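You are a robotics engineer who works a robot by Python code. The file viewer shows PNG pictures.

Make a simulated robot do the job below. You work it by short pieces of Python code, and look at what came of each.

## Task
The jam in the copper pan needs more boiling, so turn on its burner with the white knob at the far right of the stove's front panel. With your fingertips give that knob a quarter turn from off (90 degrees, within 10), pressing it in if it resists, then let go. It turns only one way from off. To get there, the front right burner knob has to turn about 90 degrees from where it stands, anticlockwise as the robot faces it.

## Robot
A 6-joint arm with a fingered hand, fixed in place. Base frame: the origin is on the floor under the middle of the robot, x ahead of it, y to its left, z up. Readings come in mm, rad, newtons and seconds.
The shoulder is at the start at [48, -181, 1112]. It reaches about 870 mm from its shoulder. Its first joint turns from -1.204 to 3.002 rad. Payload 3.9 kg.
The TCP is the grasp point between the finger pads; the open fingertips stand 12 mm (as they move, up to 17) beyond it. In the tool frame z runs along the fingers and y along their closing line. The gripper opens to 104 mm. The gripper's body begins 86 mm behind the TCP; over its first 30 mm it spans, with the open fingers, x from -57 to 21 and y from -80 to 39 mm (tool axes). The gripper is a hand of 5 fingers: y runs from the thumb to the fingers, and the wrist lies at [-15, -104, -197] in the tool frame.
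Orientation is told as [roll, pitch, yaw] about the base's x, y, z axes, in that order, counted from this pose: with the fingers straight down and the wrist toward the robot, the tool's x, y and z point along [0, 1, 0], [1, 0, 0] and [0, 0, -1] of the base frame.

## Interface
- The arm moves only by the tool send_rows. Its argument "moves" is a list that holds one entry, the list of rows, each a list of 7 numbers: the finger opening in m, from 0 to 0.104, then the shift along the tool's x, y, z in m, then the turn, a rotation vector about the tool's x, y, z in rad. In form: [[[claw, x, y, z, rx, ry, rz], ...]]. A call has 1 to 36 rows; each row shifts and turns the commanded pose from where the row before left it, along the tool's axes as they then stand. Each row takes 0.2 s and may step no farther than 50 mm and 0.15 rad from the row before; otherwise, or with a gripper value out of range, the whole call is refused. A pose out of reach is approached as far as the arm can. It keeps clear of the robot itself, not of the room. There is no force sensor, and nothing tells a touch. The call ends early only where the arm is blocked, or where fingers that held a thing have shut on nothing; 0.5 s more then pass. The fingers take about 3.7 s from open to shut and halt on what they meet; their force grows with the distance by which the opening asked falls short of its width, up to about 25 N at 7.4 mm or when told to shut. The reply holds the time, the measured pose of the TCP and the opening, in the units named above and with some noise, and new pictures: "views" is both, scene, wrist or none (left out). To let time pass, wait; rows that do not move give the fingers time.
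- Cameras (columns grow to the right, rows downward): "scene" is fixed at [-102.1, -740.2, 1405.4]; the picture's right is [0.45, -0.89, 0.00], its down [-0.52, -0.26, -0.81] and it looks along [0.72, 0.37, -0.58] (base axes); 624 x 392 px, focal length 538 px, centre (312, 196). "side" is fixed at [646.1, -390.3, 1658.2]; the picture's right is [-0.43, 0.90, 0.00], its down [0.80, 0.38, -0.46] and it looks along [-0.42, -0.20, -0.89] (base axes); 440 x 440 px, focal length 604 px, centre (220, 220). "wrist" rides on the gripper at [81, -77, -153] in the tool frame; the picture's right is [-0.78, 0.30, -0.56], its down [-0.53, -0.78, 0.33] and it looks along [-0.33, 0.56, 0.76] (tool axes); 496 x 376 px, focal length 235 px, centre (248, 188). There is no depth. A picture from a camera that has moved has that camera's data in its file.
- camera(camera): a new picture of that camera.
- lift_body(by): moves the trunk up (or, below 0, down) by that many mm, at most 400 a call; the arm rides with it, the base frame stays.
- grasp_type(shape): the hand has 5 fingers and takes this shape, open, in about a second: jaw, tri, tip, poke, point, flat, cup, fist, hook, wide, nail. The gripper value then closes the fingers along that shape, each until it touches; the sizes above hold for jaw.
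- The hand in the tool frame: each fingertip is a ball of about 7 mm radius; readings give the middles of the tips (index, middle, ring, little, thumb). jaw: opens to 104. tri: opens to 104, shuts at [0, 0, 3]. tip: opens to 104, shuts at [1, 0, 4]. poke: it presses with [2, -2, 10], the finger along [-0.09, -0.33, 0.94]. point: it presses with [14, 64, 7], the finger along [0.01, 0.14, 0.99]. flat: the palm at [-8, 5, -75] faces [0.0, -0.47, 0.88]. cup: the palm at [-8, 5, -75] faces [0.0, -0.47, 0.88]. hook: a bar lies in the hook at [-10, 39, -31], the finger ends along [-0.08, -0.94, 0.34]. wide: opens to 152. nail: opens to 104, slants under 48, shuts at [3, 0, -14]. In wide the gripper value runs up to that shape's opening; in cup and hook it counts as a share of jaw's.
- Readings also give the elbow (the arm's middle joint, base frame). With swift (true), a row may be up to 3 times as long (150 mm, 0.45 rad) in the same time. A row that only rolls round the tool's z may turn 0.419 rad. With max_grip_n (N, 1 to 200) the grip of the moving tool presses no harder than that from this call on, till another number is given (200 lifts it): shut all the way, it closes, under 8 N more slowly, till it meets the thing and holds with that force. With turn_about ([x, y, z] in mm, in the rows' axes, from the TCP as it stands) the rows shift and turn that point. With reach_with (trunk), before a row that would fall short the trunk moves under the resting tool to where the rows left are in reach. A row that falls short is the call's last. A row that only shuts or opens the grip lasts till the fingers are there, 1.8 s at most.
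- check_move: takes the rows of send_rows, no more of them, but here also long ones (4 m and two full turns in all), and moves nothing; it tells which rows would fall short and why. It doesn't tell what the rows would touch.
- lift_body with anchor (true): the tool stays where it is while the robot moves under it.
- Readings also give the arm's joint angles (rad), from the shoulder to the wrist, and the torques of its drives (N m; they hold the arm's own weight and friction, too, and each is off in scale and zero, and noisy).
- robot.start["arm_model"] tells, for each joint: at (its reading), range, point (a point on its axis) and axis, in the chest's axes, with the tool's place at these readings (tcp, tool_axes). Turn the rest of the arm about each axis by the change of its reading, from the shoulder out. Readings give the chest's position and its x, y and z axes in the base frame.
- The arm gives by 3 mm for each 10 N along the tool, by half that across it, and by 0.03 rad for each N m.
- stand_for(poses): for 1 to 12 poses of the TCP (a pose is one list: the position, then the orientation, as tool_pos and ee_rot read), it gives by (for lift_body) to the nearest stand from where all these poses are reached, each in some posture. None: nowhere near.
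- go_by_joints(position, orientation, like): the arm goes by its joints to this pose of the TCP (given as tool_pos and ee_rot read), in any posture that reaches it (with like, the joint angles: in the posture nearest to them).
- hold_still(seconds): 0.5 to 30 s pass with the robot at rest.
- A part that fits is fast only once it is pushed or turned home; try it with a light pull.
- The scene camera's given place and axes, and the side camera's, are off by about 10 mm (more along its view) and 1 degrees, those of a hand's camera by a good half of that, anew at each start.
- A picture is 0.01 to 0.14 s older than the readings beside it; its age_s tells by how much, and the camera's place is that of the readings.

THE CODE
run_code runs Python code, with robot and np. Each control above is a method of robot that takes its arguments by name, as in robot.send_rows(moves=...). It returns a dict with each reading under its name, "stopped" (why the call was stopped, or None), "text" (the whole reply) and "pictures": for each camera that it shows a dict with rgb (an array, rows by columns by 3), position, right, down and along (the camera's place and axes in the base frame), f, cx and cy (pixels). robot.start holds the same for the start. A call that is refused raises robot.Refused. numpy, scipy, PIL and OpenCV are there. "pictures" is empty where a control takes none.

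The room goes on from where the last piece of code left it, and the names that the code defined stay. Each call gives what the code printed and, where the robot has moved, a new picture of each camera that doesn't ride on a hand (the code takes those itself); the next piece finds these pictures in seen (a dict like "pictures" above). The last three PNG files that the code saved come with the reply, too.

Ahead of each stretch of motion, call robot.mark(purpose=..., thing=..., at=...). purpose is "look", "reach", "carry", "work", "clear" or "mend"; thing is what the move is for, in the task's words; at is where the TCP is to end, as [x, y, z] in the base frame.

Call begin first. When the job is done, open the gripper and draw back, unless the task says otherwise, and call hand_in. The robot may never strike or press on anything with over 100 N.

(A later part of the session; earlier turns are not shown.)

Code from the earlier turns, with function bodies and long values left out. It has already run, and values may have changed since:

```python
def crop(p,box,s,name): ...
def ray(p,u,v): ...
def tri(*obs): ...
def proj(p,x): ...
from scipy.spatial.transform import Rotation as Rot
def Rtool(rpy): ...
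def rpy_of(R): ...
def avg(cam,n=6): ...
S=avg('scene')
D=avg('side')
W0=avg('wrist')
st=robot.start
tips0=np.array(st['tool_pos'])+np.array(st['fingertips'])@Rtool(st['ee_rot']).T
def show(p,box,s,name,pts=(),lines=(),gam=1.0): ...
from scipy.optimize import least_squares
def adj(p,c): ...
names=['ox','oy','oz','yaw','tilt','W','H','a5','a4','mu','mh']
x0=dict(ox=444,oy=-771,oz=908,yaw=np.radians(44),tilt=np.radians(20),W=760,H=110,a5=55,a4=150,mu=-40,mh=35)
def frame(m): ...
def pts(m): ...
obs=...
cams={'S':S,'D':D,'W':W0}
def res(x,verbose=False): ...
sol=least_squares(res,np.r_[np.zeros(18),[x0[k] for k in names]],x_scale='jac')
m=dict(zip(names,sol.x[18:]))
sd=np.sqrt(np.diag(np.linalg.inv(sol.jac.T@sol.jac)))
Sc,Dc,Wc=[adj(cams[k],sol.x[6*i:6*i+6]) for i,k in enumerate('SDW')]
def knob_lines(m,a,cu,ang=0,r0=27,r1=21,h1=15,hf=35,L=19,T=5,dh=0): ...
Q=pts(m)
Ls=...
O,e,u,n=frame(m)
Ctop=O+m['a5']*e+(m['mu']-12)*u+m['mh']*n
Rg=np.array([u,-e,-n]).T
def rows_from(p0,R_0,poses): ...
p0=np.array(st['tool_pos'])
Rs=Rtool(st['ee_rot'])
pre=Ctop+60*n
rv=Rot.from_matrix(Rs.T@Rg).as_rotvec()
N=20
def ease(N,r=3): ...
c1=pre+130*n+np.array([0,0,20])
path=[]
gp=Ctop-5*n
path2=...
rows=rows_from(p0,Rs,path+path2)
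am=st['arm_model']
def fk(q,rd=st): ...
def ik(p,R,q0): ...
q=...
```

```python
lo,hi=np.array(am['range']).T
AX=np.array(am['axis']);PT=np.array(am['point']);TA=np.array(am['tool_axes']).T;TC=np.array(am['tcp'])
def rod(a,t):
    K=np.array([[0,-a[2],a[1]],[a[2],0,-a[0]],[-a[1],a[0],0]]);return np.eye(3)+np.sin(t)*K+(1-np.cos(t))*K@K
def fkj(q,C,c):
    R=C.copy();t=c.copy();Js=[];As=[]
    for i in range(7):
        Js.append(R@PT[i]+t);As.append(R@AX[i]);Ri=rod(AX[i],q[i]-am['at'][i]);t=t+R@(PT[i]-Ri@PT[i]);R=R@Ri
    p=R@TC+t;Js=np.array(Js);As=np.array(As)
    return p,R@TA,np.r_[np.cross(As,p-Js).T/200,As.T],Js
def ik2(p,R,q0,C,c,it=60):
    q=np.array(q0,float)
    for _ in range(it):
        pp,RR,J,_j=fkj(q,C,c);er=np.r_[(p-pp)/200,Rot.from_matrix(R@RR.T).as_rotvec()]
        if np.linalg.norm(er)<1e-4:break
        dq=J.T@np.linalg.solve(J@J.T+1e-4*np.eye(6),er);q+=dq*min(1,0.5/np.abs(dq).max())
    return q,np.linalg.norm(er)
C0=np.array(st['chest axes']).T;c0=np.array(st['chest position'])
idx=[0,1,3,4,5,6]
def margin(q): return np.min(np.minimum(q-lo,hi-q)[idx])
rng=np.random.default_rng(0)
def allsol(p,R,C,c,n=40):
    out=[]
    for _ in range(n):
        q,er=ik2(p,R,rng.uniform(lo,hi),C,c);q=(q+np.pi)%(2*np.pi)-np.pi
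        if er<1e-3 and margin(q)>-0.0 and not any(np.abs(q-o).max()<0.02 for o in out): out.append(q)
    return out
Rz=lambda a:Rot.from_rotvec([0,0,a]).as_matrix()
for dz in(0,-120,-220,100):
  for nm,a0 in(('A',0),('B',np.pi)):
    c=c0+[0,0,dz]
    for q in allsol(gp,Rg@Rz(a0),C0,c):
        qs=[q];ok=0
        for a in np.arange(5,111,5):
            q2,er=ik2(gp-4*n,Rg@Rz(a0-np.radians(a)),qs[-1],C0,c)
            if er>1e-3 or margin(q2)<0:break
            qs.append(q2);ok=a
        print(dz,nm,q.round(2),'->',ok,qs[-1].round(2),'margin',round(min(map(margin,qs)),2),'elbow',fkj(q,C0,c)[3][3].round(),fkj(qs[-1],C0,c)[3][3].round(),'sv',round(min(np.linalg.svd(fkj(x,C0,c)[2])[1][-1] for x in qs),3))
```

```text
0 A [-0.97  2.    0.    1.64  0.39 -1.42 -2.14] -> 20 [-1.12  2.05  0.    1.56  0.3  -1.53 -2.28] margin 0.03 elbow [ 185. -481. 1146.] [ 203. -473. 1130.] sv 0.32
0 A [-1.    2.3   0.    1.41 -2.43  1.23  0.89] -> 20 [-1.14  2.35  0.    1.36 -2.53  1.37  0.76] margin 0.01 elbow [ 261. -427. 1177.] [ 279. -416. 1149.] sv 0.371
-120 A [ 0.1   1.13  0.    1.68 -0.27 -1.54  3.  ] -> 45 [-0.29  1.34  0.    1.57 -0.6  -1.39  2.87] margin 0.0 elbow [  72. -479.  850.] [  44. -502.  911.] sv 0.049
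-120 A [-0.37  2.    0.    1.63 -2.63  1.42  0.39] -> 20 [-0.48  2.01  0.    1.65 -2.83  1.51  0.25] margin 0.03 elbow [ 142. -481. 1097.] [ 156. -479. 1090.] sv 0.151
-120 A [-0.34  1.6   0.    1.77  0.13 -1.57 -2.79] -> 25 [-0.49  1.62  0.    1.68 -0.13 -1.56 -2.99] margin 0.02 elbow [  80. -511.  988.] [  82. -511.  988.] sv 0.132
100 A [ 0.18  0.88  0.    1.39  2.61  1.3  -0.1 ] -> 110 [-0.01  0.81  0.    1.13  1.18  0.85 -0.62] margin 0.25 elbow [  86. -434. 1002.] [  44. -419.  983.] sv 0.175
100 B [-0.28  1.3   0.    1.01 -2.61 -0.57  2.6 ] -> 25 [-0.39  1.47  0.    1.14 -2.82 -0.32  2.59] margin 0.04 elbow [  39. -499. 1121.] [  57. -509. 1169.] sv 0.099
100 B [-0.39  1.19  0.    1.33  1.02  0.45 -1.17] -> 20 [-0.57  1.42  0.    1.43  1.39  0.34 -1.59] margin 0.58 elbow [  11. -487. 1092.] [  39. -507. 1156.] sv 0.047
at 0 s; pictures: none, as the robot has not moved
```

```python
def track(q,a0,C,c,sgn,Rl=np.eye(3),mx=180):
    qs=[q];ok=0
    for a in np.arange(5,mx+1,5):
        q2,er=ik2(gp,Rg@Rz(a0+sgn*np.radians(a))@Rl,qs[-1],C,c,20)
        if er>1e-3 or margin(q2)<0 or np.abs(q2-qs[-1]).max()>0.45:break
        qs.append(q2);ok=a
    return ok,qs
import time;t=time.time()
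for dz in(0,50,100,160,225,-60):
  for a0 in(0,90,180,270):
    c=c0+[0,0,dz];amid=np.radians(a0-45)
    for q in allsol(gp,Rg@Rz(amid),C0,c,40):
        b,qb=track(q,amid,C0,c,1);f,qf=track(q,amid,C0,c,-1)
        if b+f>=80: print(dz,a0,'range',a0-45+b,a0-45-f,qb[min(9,len(qb)-1)].round(2),qf[min(9,len(qf)-1)].round(2))
print(time.time()-t)
for a0 in (0,180):
    print(robot.stand_for(poses=[list(map(float,gp))+list(map(float,rpy_of(Rg@Rz(np.radians(a0-a))))) for a in(0,20,40,60,80,100)])['text'])
```

```text
0 0 range -15 -135 [ 0.1   0.82  0.    1.37 -0.77 -1.26  2.98] [-0.2   1.06  0.    1.13 -1.52 -1.    2.78]
0 0 range -5 -125 [ 0.11  1.13  0.    1.61  2.82  1.47 -0.19] [-0.27  1.18  0.    1.57  1.97  1.13 -0.79]
0 90 range 55 -25 [-0.39  1.58  0.    1.72  0.53 -1.14 -2.06] [-0.97  2.    0.    1.64  0.39 -1.42 -2.14]
0 90 range 60 -20 [-0.38  1.84  0.    1.43 -2.2   0.88  0.9 ] [-1.    2.3   0.    1.41 -2.43  1.23  0.89]
0 270 range 345 225 [-0.2   1.06  0.    1.13 -1.52 -1.    2.78] [-0.61  1.44  0.    1.11 -1.62 -1.    2.61]
50 0 range 5 -160 [ 0.14  1.    0.    1.52  2.75  1.4  -0.13] [-0.12  0.95  0.    1.41  1.71  1.   -0.74]
50 270 range 310 190 [-0.05  0.93  0.    0.95 -1.76 -0.97  2.91] [-0.6   1.49  0.    1.05 -2.02 -0.76  2.46]
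50 270 range 365 200 [-0.12  0.95  0.    1.41  1.71  1.   -0.74] [-0.67  1.46  0.    1.46  1.6   0.85 -1.18]
100 0 range 15 -195 [ 0.18  0.88  0.    1.39  2.61  1.3  -0.1 ] [ 0.03  0.78  0.    1.18  1.42  0.94 -0.58]
100 90 range 105 10 [-0.18  1.19  0.    1.55  0.53 -0.82 -2.01] [ 0.21  0.67  0.    1.17 -0.68 -1.16 -2.99]
100 270 range 375 165 [ 0.03  0.78  0.    1.18  1.42  0.94 -0.58] [-0.39  1.19  0.    1.33  1.02  0.45 -1.17]
100 270 range 250 140 [ 0.04  0.9   0.    0.72 -2.2  -0.96  2.98] [-0.28  1.3   0.    1.01 -2.61 -0.57  2.6 ]
160 0 range 135 -80 [ 0.3   0.57  0.    0.83 -1.02 -1.01 -2.83] [ 0.49  0.68  0.    0.1  -2.33 -1.19 -2.83]
160 0 range 25 -225 [ 0.26  0.74  0.    1.19  2.44  1.17 -0.02] [ 0.31  0.6   0.    0.66  0.97  1.02 -0.23]
160 90 range 140 -80 [ 0.    0.94  0.    1.38  0.41 -0.8  -2.22] [ 0.3   0.57  0.    0.83 -1.02 -1.01 -2.83]
160 180 range 315 65 [-0.04  0.87  0.    0.91  0.15  0.57 -0.67] [ 0.04  1.14  0.    1.12 -2.31  0.66  0.6 ]
160 180 range 140 -45 [-0.23  1.15  0.    1.36  1.3  -0.13 -2.1 ] [ 0.    0.94  0.    1.38  0.41 -0.8  -2.22]
160 270 range 385 65 [ 0.31  0.6   0.    0.66  0.97  1.02 -0.23] [-0.04  0.87  0.    0.91  0.15  0.57 -0.67]
225 90 range 140 -5 [ 0.14  0.76  0.    1.14  0.32 -0.68 -2.36] [ 0.51  0.51  0.    0.31 -1.37 -0.87 -2.45]
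225 180 range 140 -5 [ 0.02  0.97  0.    1.11  1.72 -0.28 -2.77] [ 0.14  0.76  0.    1.14  0.32 -0.68 -2.36]
225 180 range 175 70 [ 0.43  0.72  0.    0.16 -0.29  0.95 -0.68] [ 0.17  0.96  0.    0.91 -2.37  0.55  0.4 ]
-60 0 range 40 -60 [-0.68  1.81  0.    1.72  0.26 -1.5  -2.43] [-0.96  1.79  0.    1.5  -0.34 -1.61 -3.  ]
-60 0 range -5 -90 [ 0.1   0.96  0.    1.55 -0.49 -1.42  2.97] [-0.52  1.37  0.    1.33 -1.11 -1.2   2.75]
-60 90 range 45 -35 [-0.21  1.82  0.    1.51 -2.32  1.14  0.67] [-0.7   2.16  0.    1.53 -2.52  1.33  0.68]
8.621484518051147
by: 0.0
by: 100.0
at 0 s; pictures: scene, side
```

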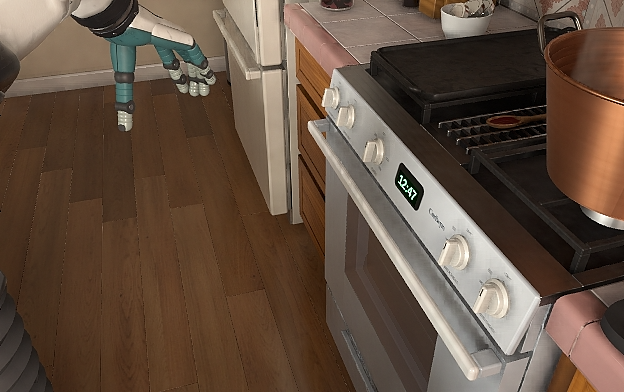

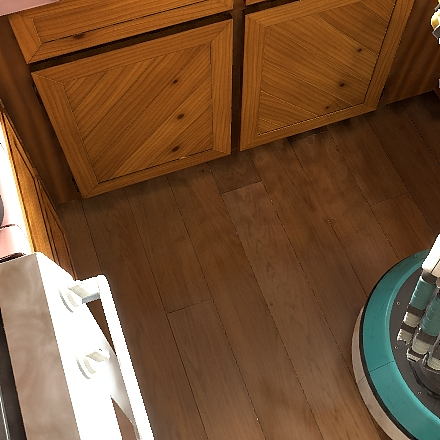

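```python
def evalb(q0,C,c,Rl,a0=0):
    qs=[];q=np.array(q0,float)
    seq=[(gp+60*n,0),(gp,0)]+[(gp-5*n,a) for a in range(0,101,10)]+[(gp+60*n,95)]
    for p,a in seq:
        q,er=ik2(p,Rg@Rz(np.radians(a0-a))@Rl,q,C,c,30)
        if er>1e-3:return None
        qs.append(q)
    qs=np.array(qs)
    return min(map(margin,qs)),min(np.linalg.svd(fkj(x,C,c)[2])[1][-1] for x in qs),qs
for nm,q0,dzs in(('near',[0.25,0.62,0,1.0,-0.85,-1.1,-2.9],(60,100,130,160,190)),('far',[0.18,0.88,0,1.39,2.61,1.3,-0.1],(0,50,100,140))):
  out=[]
  for dz in dzs:
    for ly in(-20,-10,0,10,20):
      for lx in(-12,0,12):
        r=evalb(q0,C0,c0+[0,0,dz],Rot.from_rotvec(np.radians([lx,ly,0])).as_matrix())
        if r and r[0]>0: out.append((round(r[0],2),round(r[1],2),dz,lx,ly,r[2][0].round(2),r[2][-2].round(2)))
  for o in sorted(out,key=lambda o:-o[0])[:8]+[o for o in out if (o[3]==0 and abs(o[4])<=10)]: print(nm,*o)
qs0=np.array(st['joint angles'])
for q1,dz in(([0.25,0.62,0,1.0,-0.85,-1.1,-2.9],130),([0.18,0.88,0,1.39,2.61,1.3,-0.1],100)):
    c=c0+[0,0,dz];q1,_=ik2(pre,Rg,q1,C0,c);print(q1.round(2))
    for s in np.linspace(0,1,9):
        p,R,J,Js=fkj(qs0+(q1-qs0)*s,C0,c);print(p.round(),R[:,2].round(2),R[:,1].round(2),round(np.linalg.det(J[:,idx]),2))
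```

```text
near 0.12 0.11 100 0 20 [ 0.07  0.6   0.    1.12 -1.17 -1.25 -2.56] [ 0.22  0.93  0.    0.43 -2.62 -1.09 -2.62]
near 0.1 0.16 130 12 20 [-0.02  0.64  0.    1.06 -1.3  -1.06 -2.33] [ 0.07  0.98  0.    0.64 -2.53 -0.82 -2.63]
near 0.02 0.2 60 0 20 [ 0.02  0.67  0.    1.28 -1.07 -1.3  -2.67] [ 0.01  1.03  0.    0.69 -2.36 -0.98 -2.73]
near 0.02 0.21 100 12 20 [-0.08  0.7   0.    1.19 -1.19 -1.1  -2.42] [-0.06  1.06  0.    0.78 -2.34 -0.77 -2.71]
far 0.76 0.12 140 12 20 [-0.04  0.74  0.    1.43  2.11  1.18  0.44] [0.05 0.81 0.   0.91 0.78 0.71 0.12]
far 0.59 0.12 100 0 20 [0.03 0.76 0.   1.52 2.21 1.42 0.25] [0.14 0.78 0.   0.77 0.67 0.95 0.18]
far 0.58 0.14 100 12 20 [-0.12  0.87  0.    1.58  2.25  1.27  0.39] [-0.15  0.97  0.    1.19  1.2   0.66 -0.13]
far 0.52 0.08 140 0 10 [0.03 0.76 0.   1.49 2.34 1.37 0.14] [0.28 0.67 0.   0.59 0.67 1.01 0.01]
far 0.48 0.15 50 0 20 [-0.03  0.9   0.    1.67  2.36  1.53  0.19] [-0.12  0.97  0.    1.15  1.09  0.86 -0.07]
far 0.46 0.15 140 12 10 [-0.12  0.87  0.    1.55  2.4   1.21  0.27] [-0.03  0.84  0.    1.14  1.28  0.67 -0.41]
far 0.4 0.16 100 0 10 [-0.02  0.87  0.    1.62  2.46  1.46  0.1 ] [ 0.04  0.8   0.    1.02  1.03  0.87 -0.24]
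far 0.37 0.09 50 -12 20 [0.15 0.77 0.   1.56 2.23 1.64 0.06] [0.27 0.77 0.   0.61 0.57 1.18 0.24]
far 0.24 0.19 50 0 10 [-0.06  1.03  0.    1.74  2.62  1.57  0.09] [-0.16  0.99  0.    1.3   1.41  0.88 -0.46]
far 0.15 0.19 100 0 0 [-0.04  0.98  0.    1.67  2.71  1.51 -0.02] [ 0.03  0.78  0.    1.13  1.27  0.89 -0.59]
far 0.4 0.16 100 0 10 [-0.02  0.87  0.    1.62  2.46  1.46  0.1 ] [ 0.04  0.8   0.    1.02  1.03  0.87 -0.24]
far 0.03 0.15 140 0 -10 [ 0.    0.96  0.    1.59  2.83  1.45 -0.15] [ 0.23  0.63  0.    0.86  1.13  0.99 -0.64]
far 0.27 0.13 140 0 0 [ 0.    0.86  0.    1.56  2.59  1.42 -0.01] [ 0.21  0.66  0.    0.81  0.97  0.95 -0.36]
far 0.52 0.08 140 0 10 [0.03 0.76 0.   1.49 2.34 1.37 0.14] [0.28 0.67 0.   0.59 0.67 1.01 0.01]
[ 0.    0.63  0.    1.34 -0.82 -1.26 -2.99]
[ 366. -260. 1227.] [-0. -0. -1.] [ 1.  0. -0.] -1.2
[ 434. -230. 1258.] [ 0.2   0.34 -0.92] [0.97 0.04 0.23] -0.93
[ 494. -237. 1298.] [ 0.4   0.6  -0.69] [ 0.89 -0.1   0.44] -0.5
[ 545. -288. 1326.] [ 0.6   0.7  -0.38] [ 0.76 -0.36  0.54] -0.11
[ 581. -376. 1320.] [ 0.79  0.61 -0.09] [ 0.56 -0.66  0.51] 0.02
[ 591. -481. 1266.] [0.93 0.34 0.11] [ 0.28 -0.89  0.36] -0.29
[ 566. -578. 1164.] [ 0.99 -0.03  0.14] [-0.05 -0.99  0.16] -1.1
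[ 501. -642. 1028.] [ 0.91 -0.4   0.01] [-0.41 -0.91  0.02] -2.3
[ 397. -655.  885.] [ 0.69 -0.69 -0.22] [-0.71 -0.71  0.  ] -3.58
[-0.05  0.99  0.    1.69  2.72  1.52 -0.01]
[ 366. -260. 1197.] [-0. -0. -1.] [ 1.  0. -0.] -1.2
[ 337. -172. 1229.] [-0.25  0.68 -0.69] [ 0.89 -0.13 -0.45] -1.45
[ 333. -143. 1320.] [-0.28  0.96  0.01] [ 0.52  0.16 -0.84] -1.46
[ 363. -195. 1411.] [-0.05  0.76  0.65] [ 0.03  0.65 -0.76] -1.21
[ 414. -313. 1449.] [0.29 0.28 0.92] [-0.37  0.92 -0.17] -0.67
[ 463. -460. 1404.] [ 0.58 -0.18  0.79] [-0.53  0.66  0.54] 0.15
[ 485. -589. 1274.] [ 0.75 -0.47  0.47] [-0.53  0.    0.85] 1.13
[ 464. -663. 1086.] [ 0.78 -0.62  0.12] [-0.56 -0.59  0.58] 2.09
[ 397. -655.  885.] [ 0.69 -0.69 -0.22] [-0.71 -0.71  0.  ] 2.89
at 0 s; pictures: none, as the robot has not moved
```

```python
t=time.time();out=[]
for dz in(-200,-120,-60,0,60,120,180):
  c=c0+[0,0,dz]
  for a0 in(0,180):
    for ly in(-30,-15,0,15):
      for lx in(-12,0,12):
        Rl=Rot.from_rotvec(np.radians([lx,ly,0])).as_matrix()
        for q in allsol(gp+60*n,Rg@Rz(np.radians(a0))@Rl,C0,c,22):
            r=evalb(q,C0,c,Rl,a0)
            if r and r[0]>0.03 and np.abs(np.diff(r[2],axis=0)).max()<0.6:
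                pp=np.array([fkj(qs0+(q-qs0)*s,C0,c)[0] for s in np.linspace(0,1,15)])
                out.append((round(np.linalg.norm(np.diff(pp,axis=0),axis=1).sum()),a0,dz,lx,ly,round(r[0],2),round(r[1],2),q.round(2),np.sign(np.linalg.det(fkj(q,C0,c)[2][:,idx]))))
for o in sorted(out,key=lambda o:o[0]):print(*o)
print(time.time()-t)
```

```text
989 0 60 0 -15 0.05 0.28 [-0.05  0.88  0.    1.68 -0.32 -1.53  2.95] -1.0
994 0 120 12 -30 0.1 0.2 [-0.21  1.05  0.    1.69  0.04 -1.31  2.9 ] -1.0
1013 0 -60 -12 -15 0.13 0.24 [ 0.24  0.91  0.    1.73 -0.36 -1.88  2.67] -1.0
1032 0 120 0 -15 0.03 0.2 [ 0.01  0.73  0.    1.5  -0.48 -1.39  2.97] -1.0
1034 0 0 -12 -15 0.23 0.28 [ 0.2   0.8   0.    1.63 -0.45 -1.77  2.74] -1.0
1047 0 60 0 -30 0.26 0.21 [ 0.03  0.97  0.    1.71 -0.03 -1.66  2.74] -1.0
1065 0 60 -12 -15 0.16 0.19 [ 0.19  0.7   0.    1.5  -0.54 -1.65  2.82] -1.0
1090 0 120 0 -30 0.28 0.12 [ 0.07  0.8   0.    1.56 -0.2  -1.53  2.71] -1.0
1103 0 0 -12 -30 0.11 0.27 [ 0.32  0.83  0.    1.62 -0.27 -1.9   2.51] -1.0
1111 0 120 12 15 0.54 0.14 [-0.12  0.87  0.    1.57  2.32  1.24  0.33] 1.0
1126 0 60 0 15 0.41 0.16 [-0.04  0.94  0.    1.68  2.46  1.53  0.14] 1.0
1129 0 60 -12 -30 0.22 0.13 [ 0.28  0.74  0.    1.51 -0.34 -1.78  2.58] -1.0
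1130 0 0 -12 15 0.24 0.17 [ 0.11  0.95  0.    1.73  2.46  1.77 -0.06] 1.0
1144 0 120 0 15 0.59 0.11 [0.03 0.76 0.   1.51 2.28 1.4  0.19] 1.0
1185 0 120 12 0 0.11 0.22 [-0.2   1.08  0.    1.67  2.75  1.28  0.15] 1.0
1209 0 0 -12 0 0.07 0.21 [ 0.12  1.09  0.    1.77  2.79  1.84 -0.21] 1.0
1217 0 180 12 0 0.31 0.15 [-0.1   0.87  0.    1.5   2.55  1.14  0.13] 1.0
1218 0 60 -12 0 0.23 0.17 [ 0.13  0.93  0.    1.67  2.64  1.73 -0.19] 1.0
1221 0 120 0 0 0.21 0.17 [-0.02  0.92  0.    1.62  2.65  1.46 -0.02] 1.0
38.072675704956055
at 0 s; pictures: none, as the robot has not moved
```

```python
q=qs0.copy()
for dz in range(0,131,20):
    q,er=ik2(p0,Rs,q,C0,c0+[0,0,dz]);print(dz,q.round(2),round(er,4),round(np.linalg.det(fkj(q,C0,c0)[2][:,idx]),2))
c=c0+[0,0,115]
for d in(70,100,130):
  for ly in (0,5):
   for a in(0,15):
    q1,er=ik2(Ctop+d*n,Rg@Rz(-np.radians(a))@Rot.from_rotvec([0,np.radians(ly),0]).as_matrix(),[-0.02,0.92,0,1.62,2.65,1.46,0],C0,c)
    pp=np.array([fkj(qs0+(q1-qs0)*s,C0,c)[0] for s in np.linspace(0,1,30)])
    L=pp[-1]-pp[0];tt=np.clip((pp-pp[0])@L/(L@L),0,1)
    print(d,ly,a,q1.round(2),round(er,4),'dev',np.linalg.norm(pp-pp[0]-tt[:,None]*L,axis=1).max().round(),'front of panel',((pp-O)@np.array([-e[1],e[0],0])).min().round())
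print(robot.check_move(moves=[rows_from(p0,Rs,[(0.104,Ctop+90*n,Rg)])])['text'])
```

```text
0 [ 0.49  2.18  0.    2.18 -1.22  0.99 -2.55] 0.0 -1.16
20 [ 0.48  2.12  0.    2.21 -1.31  1.   -2.49] 0.0 -0.96
40 [ 0.46  2.06  0.    2.24 -1.4   1.02 -2.44] 0.0 -0.77
60 [ 0.45  1.99  0.    2.27 -1.49  1.04 -2.39] 0.0 -0.58
80 [ 0.43  1.9   0.    2.3  -1.58  1.09 -2.35] 0.0001 -0.4
100 [ 0.44  1.77  0.    2.33 -1.68  1.18 -2.33] 0.0 -0.17
120 [ 0.39  1.73  0.    2.35 -1.75  1.18 -2.3 ] 0.0395 -0.06
70 0 0 [-0.07  0.96  0.    1.69  2.69  1.52  0.  ] 0.0 dev 300.0 front of panel 57.0
70 0 15 [-0.09  0.89  0.    1.68  2.46  1.49 -0.18] 0.0 dev 282.0 front of panel 66.0
70 5 0 [-0.06  0.9   0.    1.67  2.56  1.5   0.06] 0.0 dev 290.0 front of panel 62.0
70 5 15 [-0.09  0.85  0.    1.64  2.34  1.45 -0.1 ] 0.0 dev 273.0 front of panel 70.0
100 0 0 [-0.16  1.01  0.    1.81  2.72  1.62  0.05] 0.0 dev 279.0 front of panel 82.0
100 0 15 [-0.18  0.94  0.    1.8   2.49  1.59 -0.15] 0.0 dev 261.0 front of panel 92.0
100 5 0 [-0.16  0.95  0.    1.79  2.59  1.6   0.09] 0.0 dev 270.0 front of panel 88.0
100 5 15 [-0.18  0.88  0.    1.77  2.37  1.55 -0.09] 0.0 dev 252.0 front of panel 97.0
130 0 0 [-0.25  1.06  0.    1.92  2.75  1.71  0.11] 0.0 dev 259.0 front of panel 106.0
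130 0 15 [-0.27  0.97  0.    1.91  2.5   1.68 -0.13] 0.0 dev 241.0 front of panel 117.0
130 5 0 [-0.24  0.99  0.    1.9   2.61  1.69  0.13] 0.0 dev 250.0 front of panel 113.0
130 5 15 [-0.27  0.91  0.    1.88  2.38  1.64 -0.07] 0.0 dev 231.0 front of panel 123.0
would fall short: row 1 (row 1: the arm can't take that pose from this posture; short by 392.0 mm and 2.356 rad; another posture of the arm reaches the last pose; with reach_with the robot looks for a place from which the rows are in reach)
fingertips at the last pose, as now bent (base frame): [[337.0, -677.0, 898.0], [334.0, -676.0, 881.0], [329.0, -671.0, 865.0], [315.0, -654.0, 855.0], [418.0, -593.0, 892.0]]
at 0 s; pictures: scene, side
```

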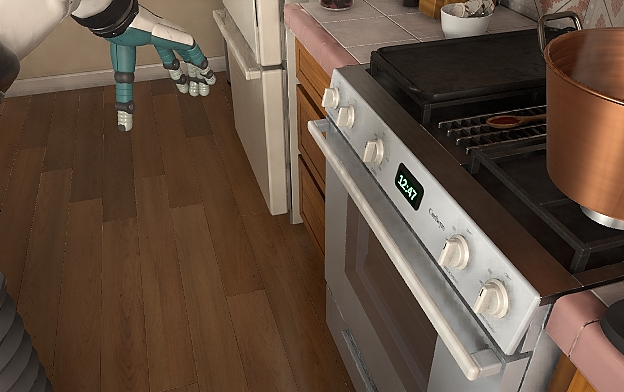

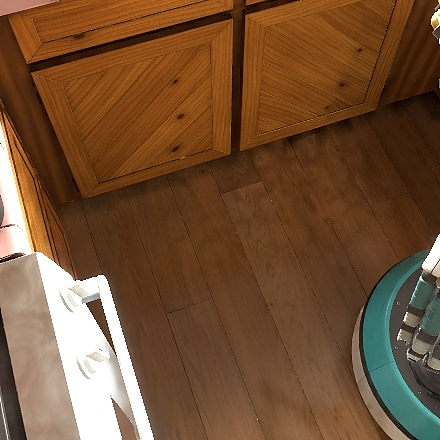

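```python
robot.mark(purpose='reach',thing='front right burner knob',at=[float(v) for v in gp.round()])
r=robot.lift_body(by=110);print(r['text'])
C1=np.array(r['chest axes']).T;c1_=np.array(r['chest position'])
for ly in(0,4,8):
    ev=evalb([0.18,0.88,0,1.39,2.61,1.3,-0.1],C1,c1_,Rot.from_rotvec(np.radians([0,ly,0])).as_matrix())
    print(ly,ev[:2],ev[2][[0,1,-2,-1]].round(2))
```

```text
t: 2.0
tool_pos: [367.6, -265.2, 1202.6]
ee_rot: [-0.002, 0.002, 0.005]
opening: 103.8
shape: jaw
fingertips: [[5.5, 57.3, 3.4], [-11.0, 58.8, 3.6], [-28.8, 59.2, -0.9], [-42.3, 57.0, -19.3], [0.6, -58.8, 1.9]]
joint angles: [0.26, 2.3, 0.0, 2.128, -1.161, 0.838, -2.587]
joint torques: [6.22, 8.25, 0.98, -4.0, 0.59, -0.64, 0.02]
elbow: [3.3, -429.1, 1451.2]
trunk travel left (down, up): [-333.0, 124.0]
chest position: [-18.2, -4.7, 1229.3]
chest axes: [[0.9991, 0.0002, -0.0419], [0.0, 1.0, 0.0033], [0.0419, -0.0033, 0.9991]]
0 (np.float64(0.263256880378294), np.float64(0.1488434115202859)) [[-0.02  0.86  0.    1.57  2.6   1.43 -0.1 ]
 [ 0.2   0.77  0.    1.26  2.5   1.22 -0.13]
 [ 0.11  0.69  0.    0.92  1.05  0.87 -0.47]
 [-0.24  0.79  0.    1.4   1.49  1.   -0.75]]
4 (np.float64(0.35879304126748446), np.float64(0.13796058222513377)) [[-0.01  0.82  0.    1.55  2.5   1.41 -0.04]
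 [ 0.21  0.74  0.    1.23  2.4   1.2  -0.05]
 [ 0.11  0.69  0.    0.88  0.96  0.87 -0.33]
 [-0.25  0.81  0.    1.38  1.43  0.98 -0.65]]
8 (np.float64(0.45627475669378326), np.float64(0.12486157179291014)) [[-0.    0.78  0.    1.52  2.41  1.39  0.02]
 [ 0.23  0.71  0.    1.19  2.3   1.19  0.04]
 [ 0.13  0.7   0.    0.81  0.84  0.88 -0.18]
 [-0.26  0.82  0.    1.35  1.37  0.96 -0.53]]
at 2 s; pictures: scene, side
```

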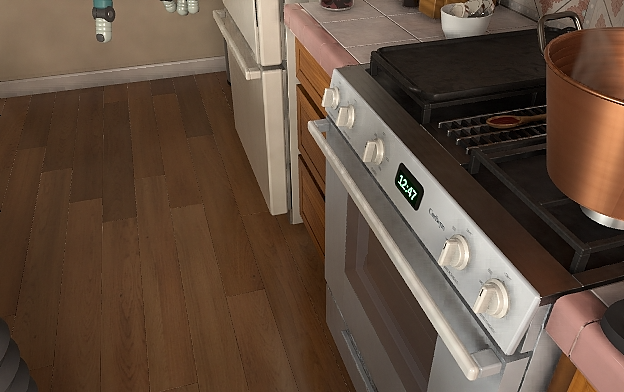

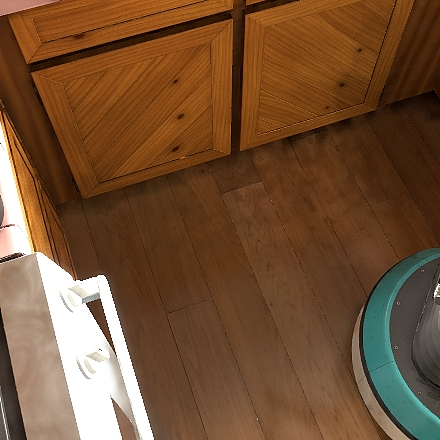

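```python
r1=r;S1=avg('scene',2);W1=avg('wrist',2)
so=Ctop+110*n
q1,er=ik2(so,Rg,[-0.02,0.92,0,1.62,2.65,1.46,0],C1,c1_);print(q1.round(2),er)
robot.mark(purpose='reach',thing='front right burner knob',at=[float(v) for v in so.round()])
try:
    r=robot.go_by_joints(position=[float(v) for v in so],orientation=[float(v) for v in rpy_of(Rg)],like=[float(v) for v in q1]);print(r['text'])
    W2=avg('wrist',3);show(adj(W2,sol.x[12:18]),(0,0,496,376),2,'a.png',[Q['m5'],Q['m4']],Ls[1:])
except robot.Refused as ex: print('refused',ex)
```

```text
[-0.18  0.94  0.    1.8   2.66  1.61 -0.04] 8.03254964536282e-08
t: 9.0
tool_pos: [363.0, -620.5, 895.5]
ee_rot: [1.35, -0.002, -2.355]
opening: 103.9
shape: jaw
fingertips: [[5.5, 57.3, 3.4], [-11.0, 58.8, 3.6], [-28.8, 59.2, -0.9], [-42.3, 57.0, -19.3], [0.6, -58.8, 1.9]]
joint angles: [-0.188, 0.941, 0.0, 1.812, 2.656, 1.621, -0.04]
joint torques: [5.28, 11.83, 0.93, 4.74, -0.94, 0.17, 0.03]
elbow: [6.5, -447.4, 1029.8]
trunk travel left (down, up): [-333.0, 124.0]
chest position: [-18.5, -5.4, 1229.1]
chest axes: [[0.9991, 0.0002, -0.0421], [0.0, 1.0, 0.0039], [0.0421, -0.0039, 0.9991]]
at 9 s; pictures: scene, side, a.png
```

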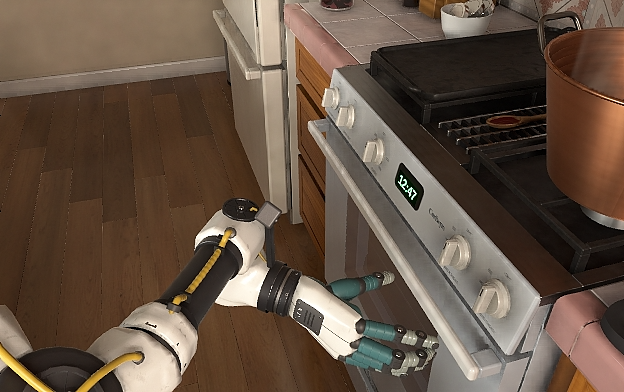

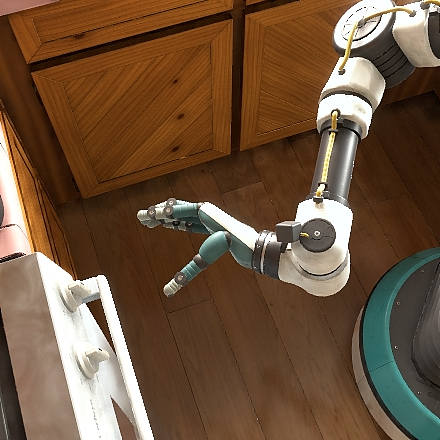

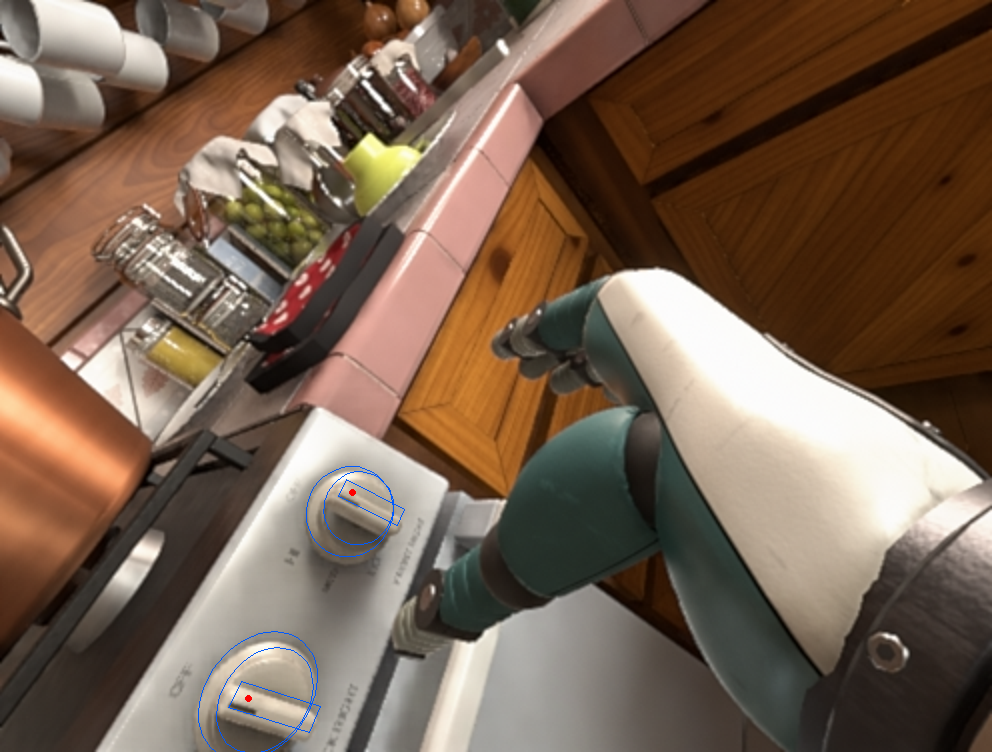

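```python
r2=r;S2=avg('scene',5);D2=avg('side',5);W2=avg('wrist',8)
tips2=np.array(r2['tool_pos'])+np.array(r2['fingertips'])@Rtool(r2['ee_rot']).T
show(adj(S2,sol.x[:6]),(370,255,550,392),6,'a.png',tips2)
show(adj(D2,sol.x[6:12]),(25,190,205,385),6,'b.png',tips2)
show(adj(W2,sol.x[12:18]),(75,195,240,376),6,'c.png',tips2)
```

```text
at 9 s; pictures: a.png, b.png, c.png
```

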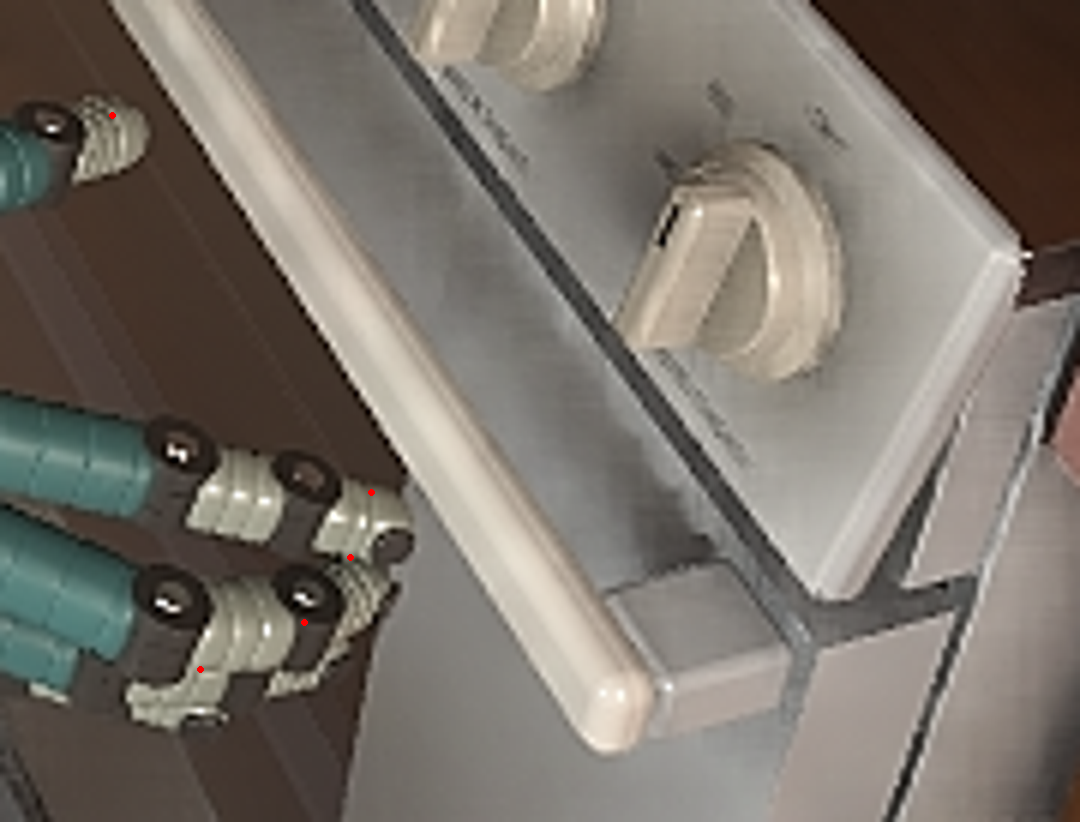

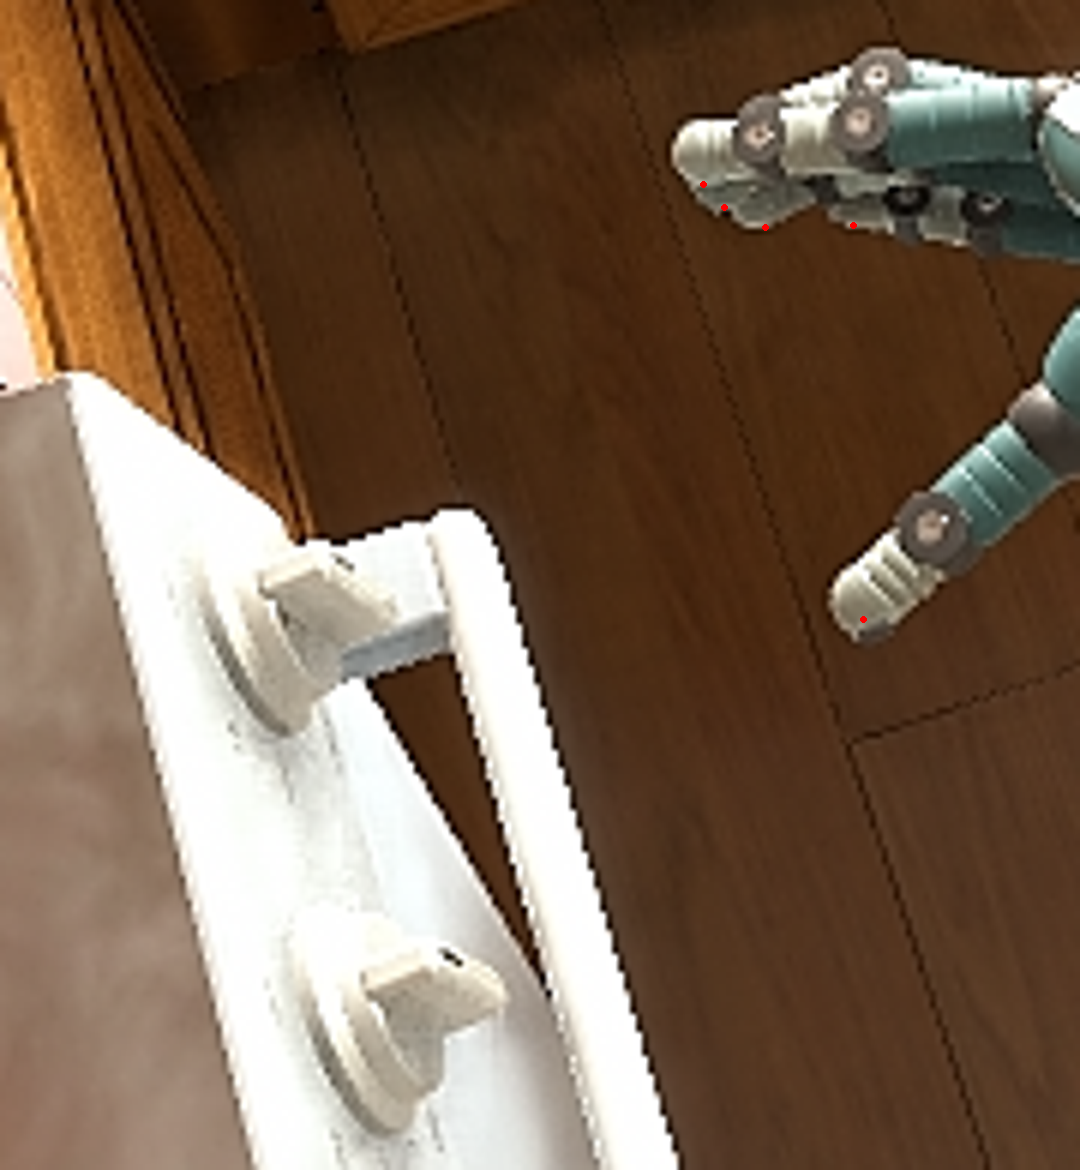

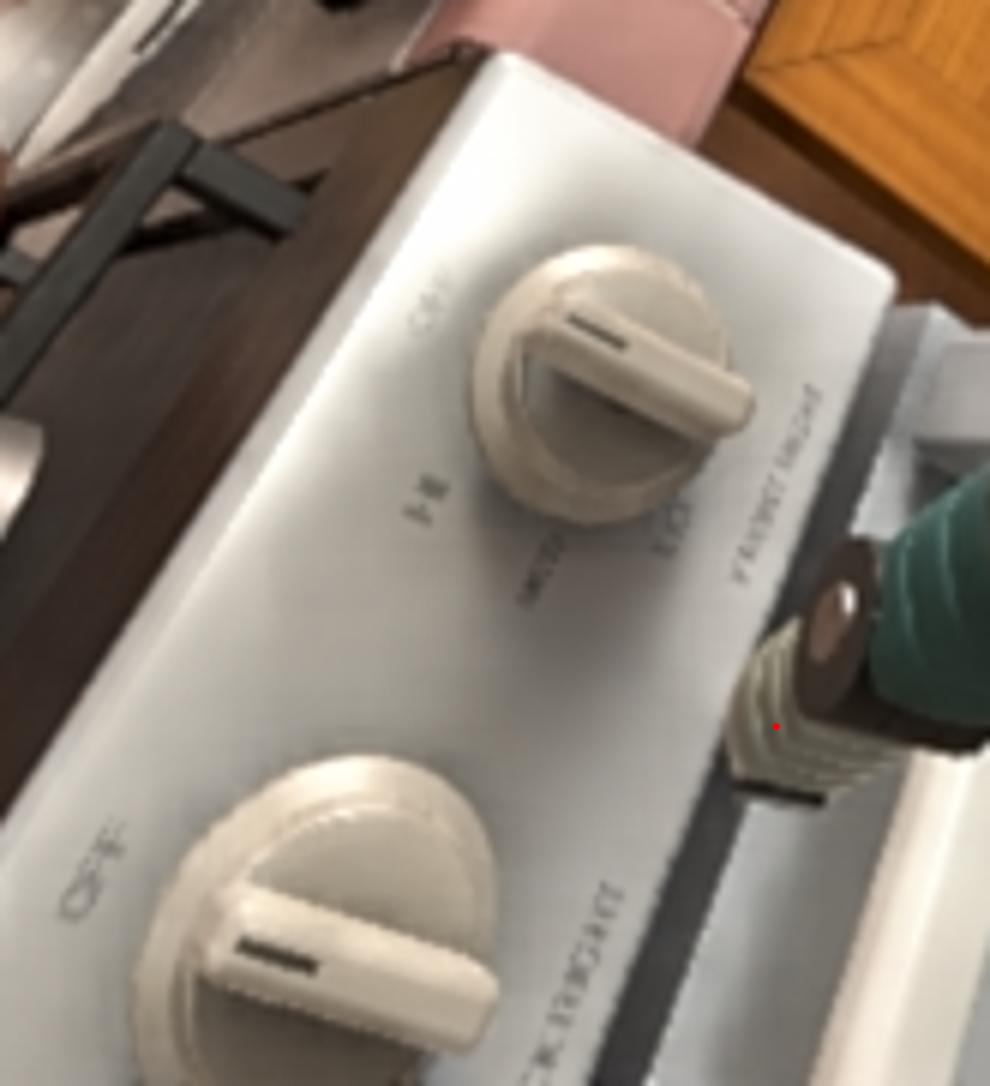

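```python
def zz(box,s): return lambda x,y:(box[0]+x/s,box[1]+y/s)
zs,zd,zw=zz((370,255),6),zz((25,190),6),zz((75,195),6)
names2=names+['ml','cu','r0','h0','offu','hia','hiu']
def pts2(m):
    Q=pts(m);O,e,u,n=frame(m)
    for k in'45':
        Q['m%sa'%k]=Q['m'+k]+m['ml']*u;Q['m%sb'%k]=Q['m'+k]-m['ml']*u
        Q['off'+k]=O+m['a'+k]*e+m['offu']*u;Q['hi'+k]=O+(m['a'+k]+m['hia'])*e+m['hiu']*u
    Q.update(known);return Q
known={'s%d'%i:tips2[i] for i in range(5)}
views=[(0,S,dict(obs['S'],s4=zs(118,135),s0=zs(378,520),m5a=zs(677,205),m5b=zs(663,246),off5=zs(827,128),hi5=zs(720,99),off4=(420+346/7,215+116/7),hi4=(420+238/7,215+94/7)),
   {'5':[zs(*p) for p in[(750,141),(800,168),(832,225),(843,285),(830,345),(775,381)]]}),
 (1,D,dict(obs['D'],m5=zd(342,561),m4=zd(452,957),s0=zd(702,150),s4=zd(862,601),TR=zd(75,373),BR=zd(300,540)),{}),
 (2,W0,obs['W'],{}),
 (2,W2,dict(m5a=zw(570,319),m5b=zw(627,346),m4a=zw(238,946),m4b=zw(317,968),TR=zw(500,52),BR=zw(897,275),off5=zw(432,305),off4=zw(93,872),hi5=zw(425,502)),
   {'5':[zw(*p) for p in[(600,243),(530,274),(473,400),(505,482),(585,524),(660,500)]],'4':[zw(*p) for p in[(365,754),(250,795),(165,895),(134,1000),(460,800),(497,900)]]})]
def res2(x,verbose=False):
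    m=dict(zip(names2,x[18:]));Q=pts2(m);O,e,u,n=frame(m);r=[]
    for i in range(3):
        c=x[6*i:6*i+6];s=0.6 if i==2 else 1
        r+=list(c[:3]/(s*np.array([10,10,15])))+list(c[3:]/(s*0.016))
    for i,p,ob,circ in views:
        q=adj(p,x[6*i:6*i+6])
        for nm,uv in ob.items():
            d=proj(q,Q[nm])-uv;r+=list(d/({'t':1.5,'s':0.7,'T':2,'B':2,'m':0.5}.get(nm[0],0.7)))
            if verbose: print(i,nm,d.round(1),end='; ')
        for k,L in circ.items():
            Cc=O+m['a'+k]*e+m['cu']*u+m['h0']*n
            for uv in L:
                o,d=ray(q,*uv);X=o+d*((Cc-o)@n)/(d@n);r.append((np.linalg.norm(X-Cc)-m['r0'])/0.8)
                if verbose: print('c',round(r[-1],1),end='; ')
        if verbose: print()
    return np.array(r)
xi=np.r_[sol.x,5,-51,26,5,-15,25,-25]
def solve():
    global sol2,m2,Ctop2,O,e,u,n
    sol2=least_squares(res2,xi,x_scale='jac',loss='soft_l1',f_scale=2);res2(sol2.x,True)
    m2=dict(zip(names2,sol2.x[18:]));sd=np.sqrt(np.diag(np.linalg.inv(sol2.jac.T@sol2.jac)))
    print({k:(round(float(v),3),round(float(s),3)) for (k,v),s in zip(m2.items(),sd[18:])});print(sol2.x[:18].reshape(3,6).round(3));O,e,u,n=frame(m2)
    Ctop2=O+m2['a5']*e+m2['cu']*u+m2['mh']*n;print(np.degrees([m2['yaw'],m2['tilt']]),Ctop2,(Ctop2-Ctop)@np.array([e,u,n]).T)
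solve()
cal=lambda p,i:adj(p,sol2.x[6*i:6*i+6])
def KL(a,ang=0,dh=0,r1=21,h1=19,L=21,T=6):
    C=O+a*e+m2['cu']*u+dh*n;t=np.linspace(0,2*np.pi,50)
    circ=lambda r,h:[C+r*(np.cos(s)*e+np.sin(s)*u)+h*n for s in t]
    uu=u*np.cos(ang)+e*np.sin(ang);ee=e*np.cos(ang)-u*np.sin(ang)
    rect=lambda h,L,T:[C+h*n+i*L*uu+j*T*ee for i,j in[(1,1),(1,-1),(-1,-1),(-1,1),(1,1)]]
    return [circ(m2['r0'],m2['h0']),circ(r1,h1),rect(m2['mh'],L,T),rect(h1,L,T)]
Ls=KL(m2['a5'])+KL(m2['a4'])
show(cal(S2,0),(430,225,530,330),9,'a.png',[],Ls)
show(cal(D2,1),(45,270,125,385),9,'b.png',[],Ls,gam=2)
show(cal(W2,2),(85,225,215,376),7,'c.png',[],Ls)
```

```text
0 TR [-1.3 -1.1]; 0 BR [-1.2  0. ]; 0 TL [-1.3  0.4]; 0 BL [-0.  1.]; 0 m5 [0.1 0.3]; 0 m4 [-0.  0.]; 0 m2 [ 0.1 -0.3]; 0 m1 [-0.1  0.1]; 0 t0 [0.3 1. ]; 0 t1 [-0.1  0.1]; 0 t2 [ 0.2 -0.3]; 0 t3 [-1.4  0. ]; 0 t4 [0.6 0. ]; 0 s4 [ 0.  -0.5]; 0 s0 [ 0.1 -0.6]; 0 m5a [0.3 0.2]; 0 m5b [-0.3  0.1]; 0 off5 [0.9 0.6]; 0 hi5 [ 0.  -0.4]; 0 off4 [-0.1  0.1]; 0 hi4 [ 0.1 -0.1]; c -0.4; c -0.0; c -0.0; c 0.4; c 0.0; c -0.2; 
1 TR [ 2.3 -0.7]; 1 BR [-2.9 -3.8]; 1 m5 [ 0.2 -0.1]; 1 m4 [-0.   0.1]; 1 t3 [1.3 1.4]; 1 t2 [-0.4 -1.4]; 1 t1 [0.3 0. ]; 1 s0 [-0.3  1.5]; 1 s4 [-0.4 -0.6]; 
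2 TL [-0.5 -0.6]; 2 BL [-0.7  0.3]; 2 m1 [ 0.6 -0.6]; 2 m2 [-0.2  0.7]; 2 t0 [-0.1  0.8]; 2 t1 [ 0.7 -0.2]; 2 t2 [ 1.9 -0.1]; 2 t4 [ 0.6 -3.1]; 
2 m5a [-0.4 -0.2]; 2 m5b [-0.5  0.1]; 2 m4a [ 0.3 -0. ]; 2 m4b [0.1 0.3]; 2 TR [-0.4 -0.4]; 2 BR [0. 1.]; 2 off5 [-0.2 -1.2]; 2 off4 [ 0.5 -0.6]; 2 hi5 [ 0.4 -0. ]; c 1.3; c -0.4; c -1.3; c -0.8; c 0.3; c -0.4; c 0.7; c 0.8; c 0.2; c -0.0; c -0.5; c 0.4; 
{'ox': (436.921, 1.339), 'oy': (-757.478, 1.337), 'oz': (915.254, 1.941), 'yaw': (0.79, 0.005), 'tilt': (0.193, 0.022), 'W': (750.625, 4.213), 'H': (105.678, 2.751), 'a5': (50.36, 1.219), 'a4': (148.031, 1.315), 'mu': (-38.071, 1.758), 'mh': (32.743, 0.819), 'ml': (5.891, 0.239), 'cu': (-51.649, 1.686), 'r0': (26.655, 0.264), 'h0': (3.223, 0.904), 'offu': (-14.087, 1.695), 'hia': (32.557, 0.623), 'hiu': (-32.359, 1.749)}
[[ 1.095  1.331  8.575  0.002 -0.022  0.003]
 [ 9.903 -1.018  7.289  0.002 -0.012  0.004]
 [ 9.056 -0.944  5.252  0.002 -0.001  0.002]]
[45.25883951 11.03995934] [ 442.51768382 -692.12399283  870.83083446] [ 5.88820528 -0.72920815 -0.48054094]
at 9 s; pictures: a.png, b.png, c.png
```

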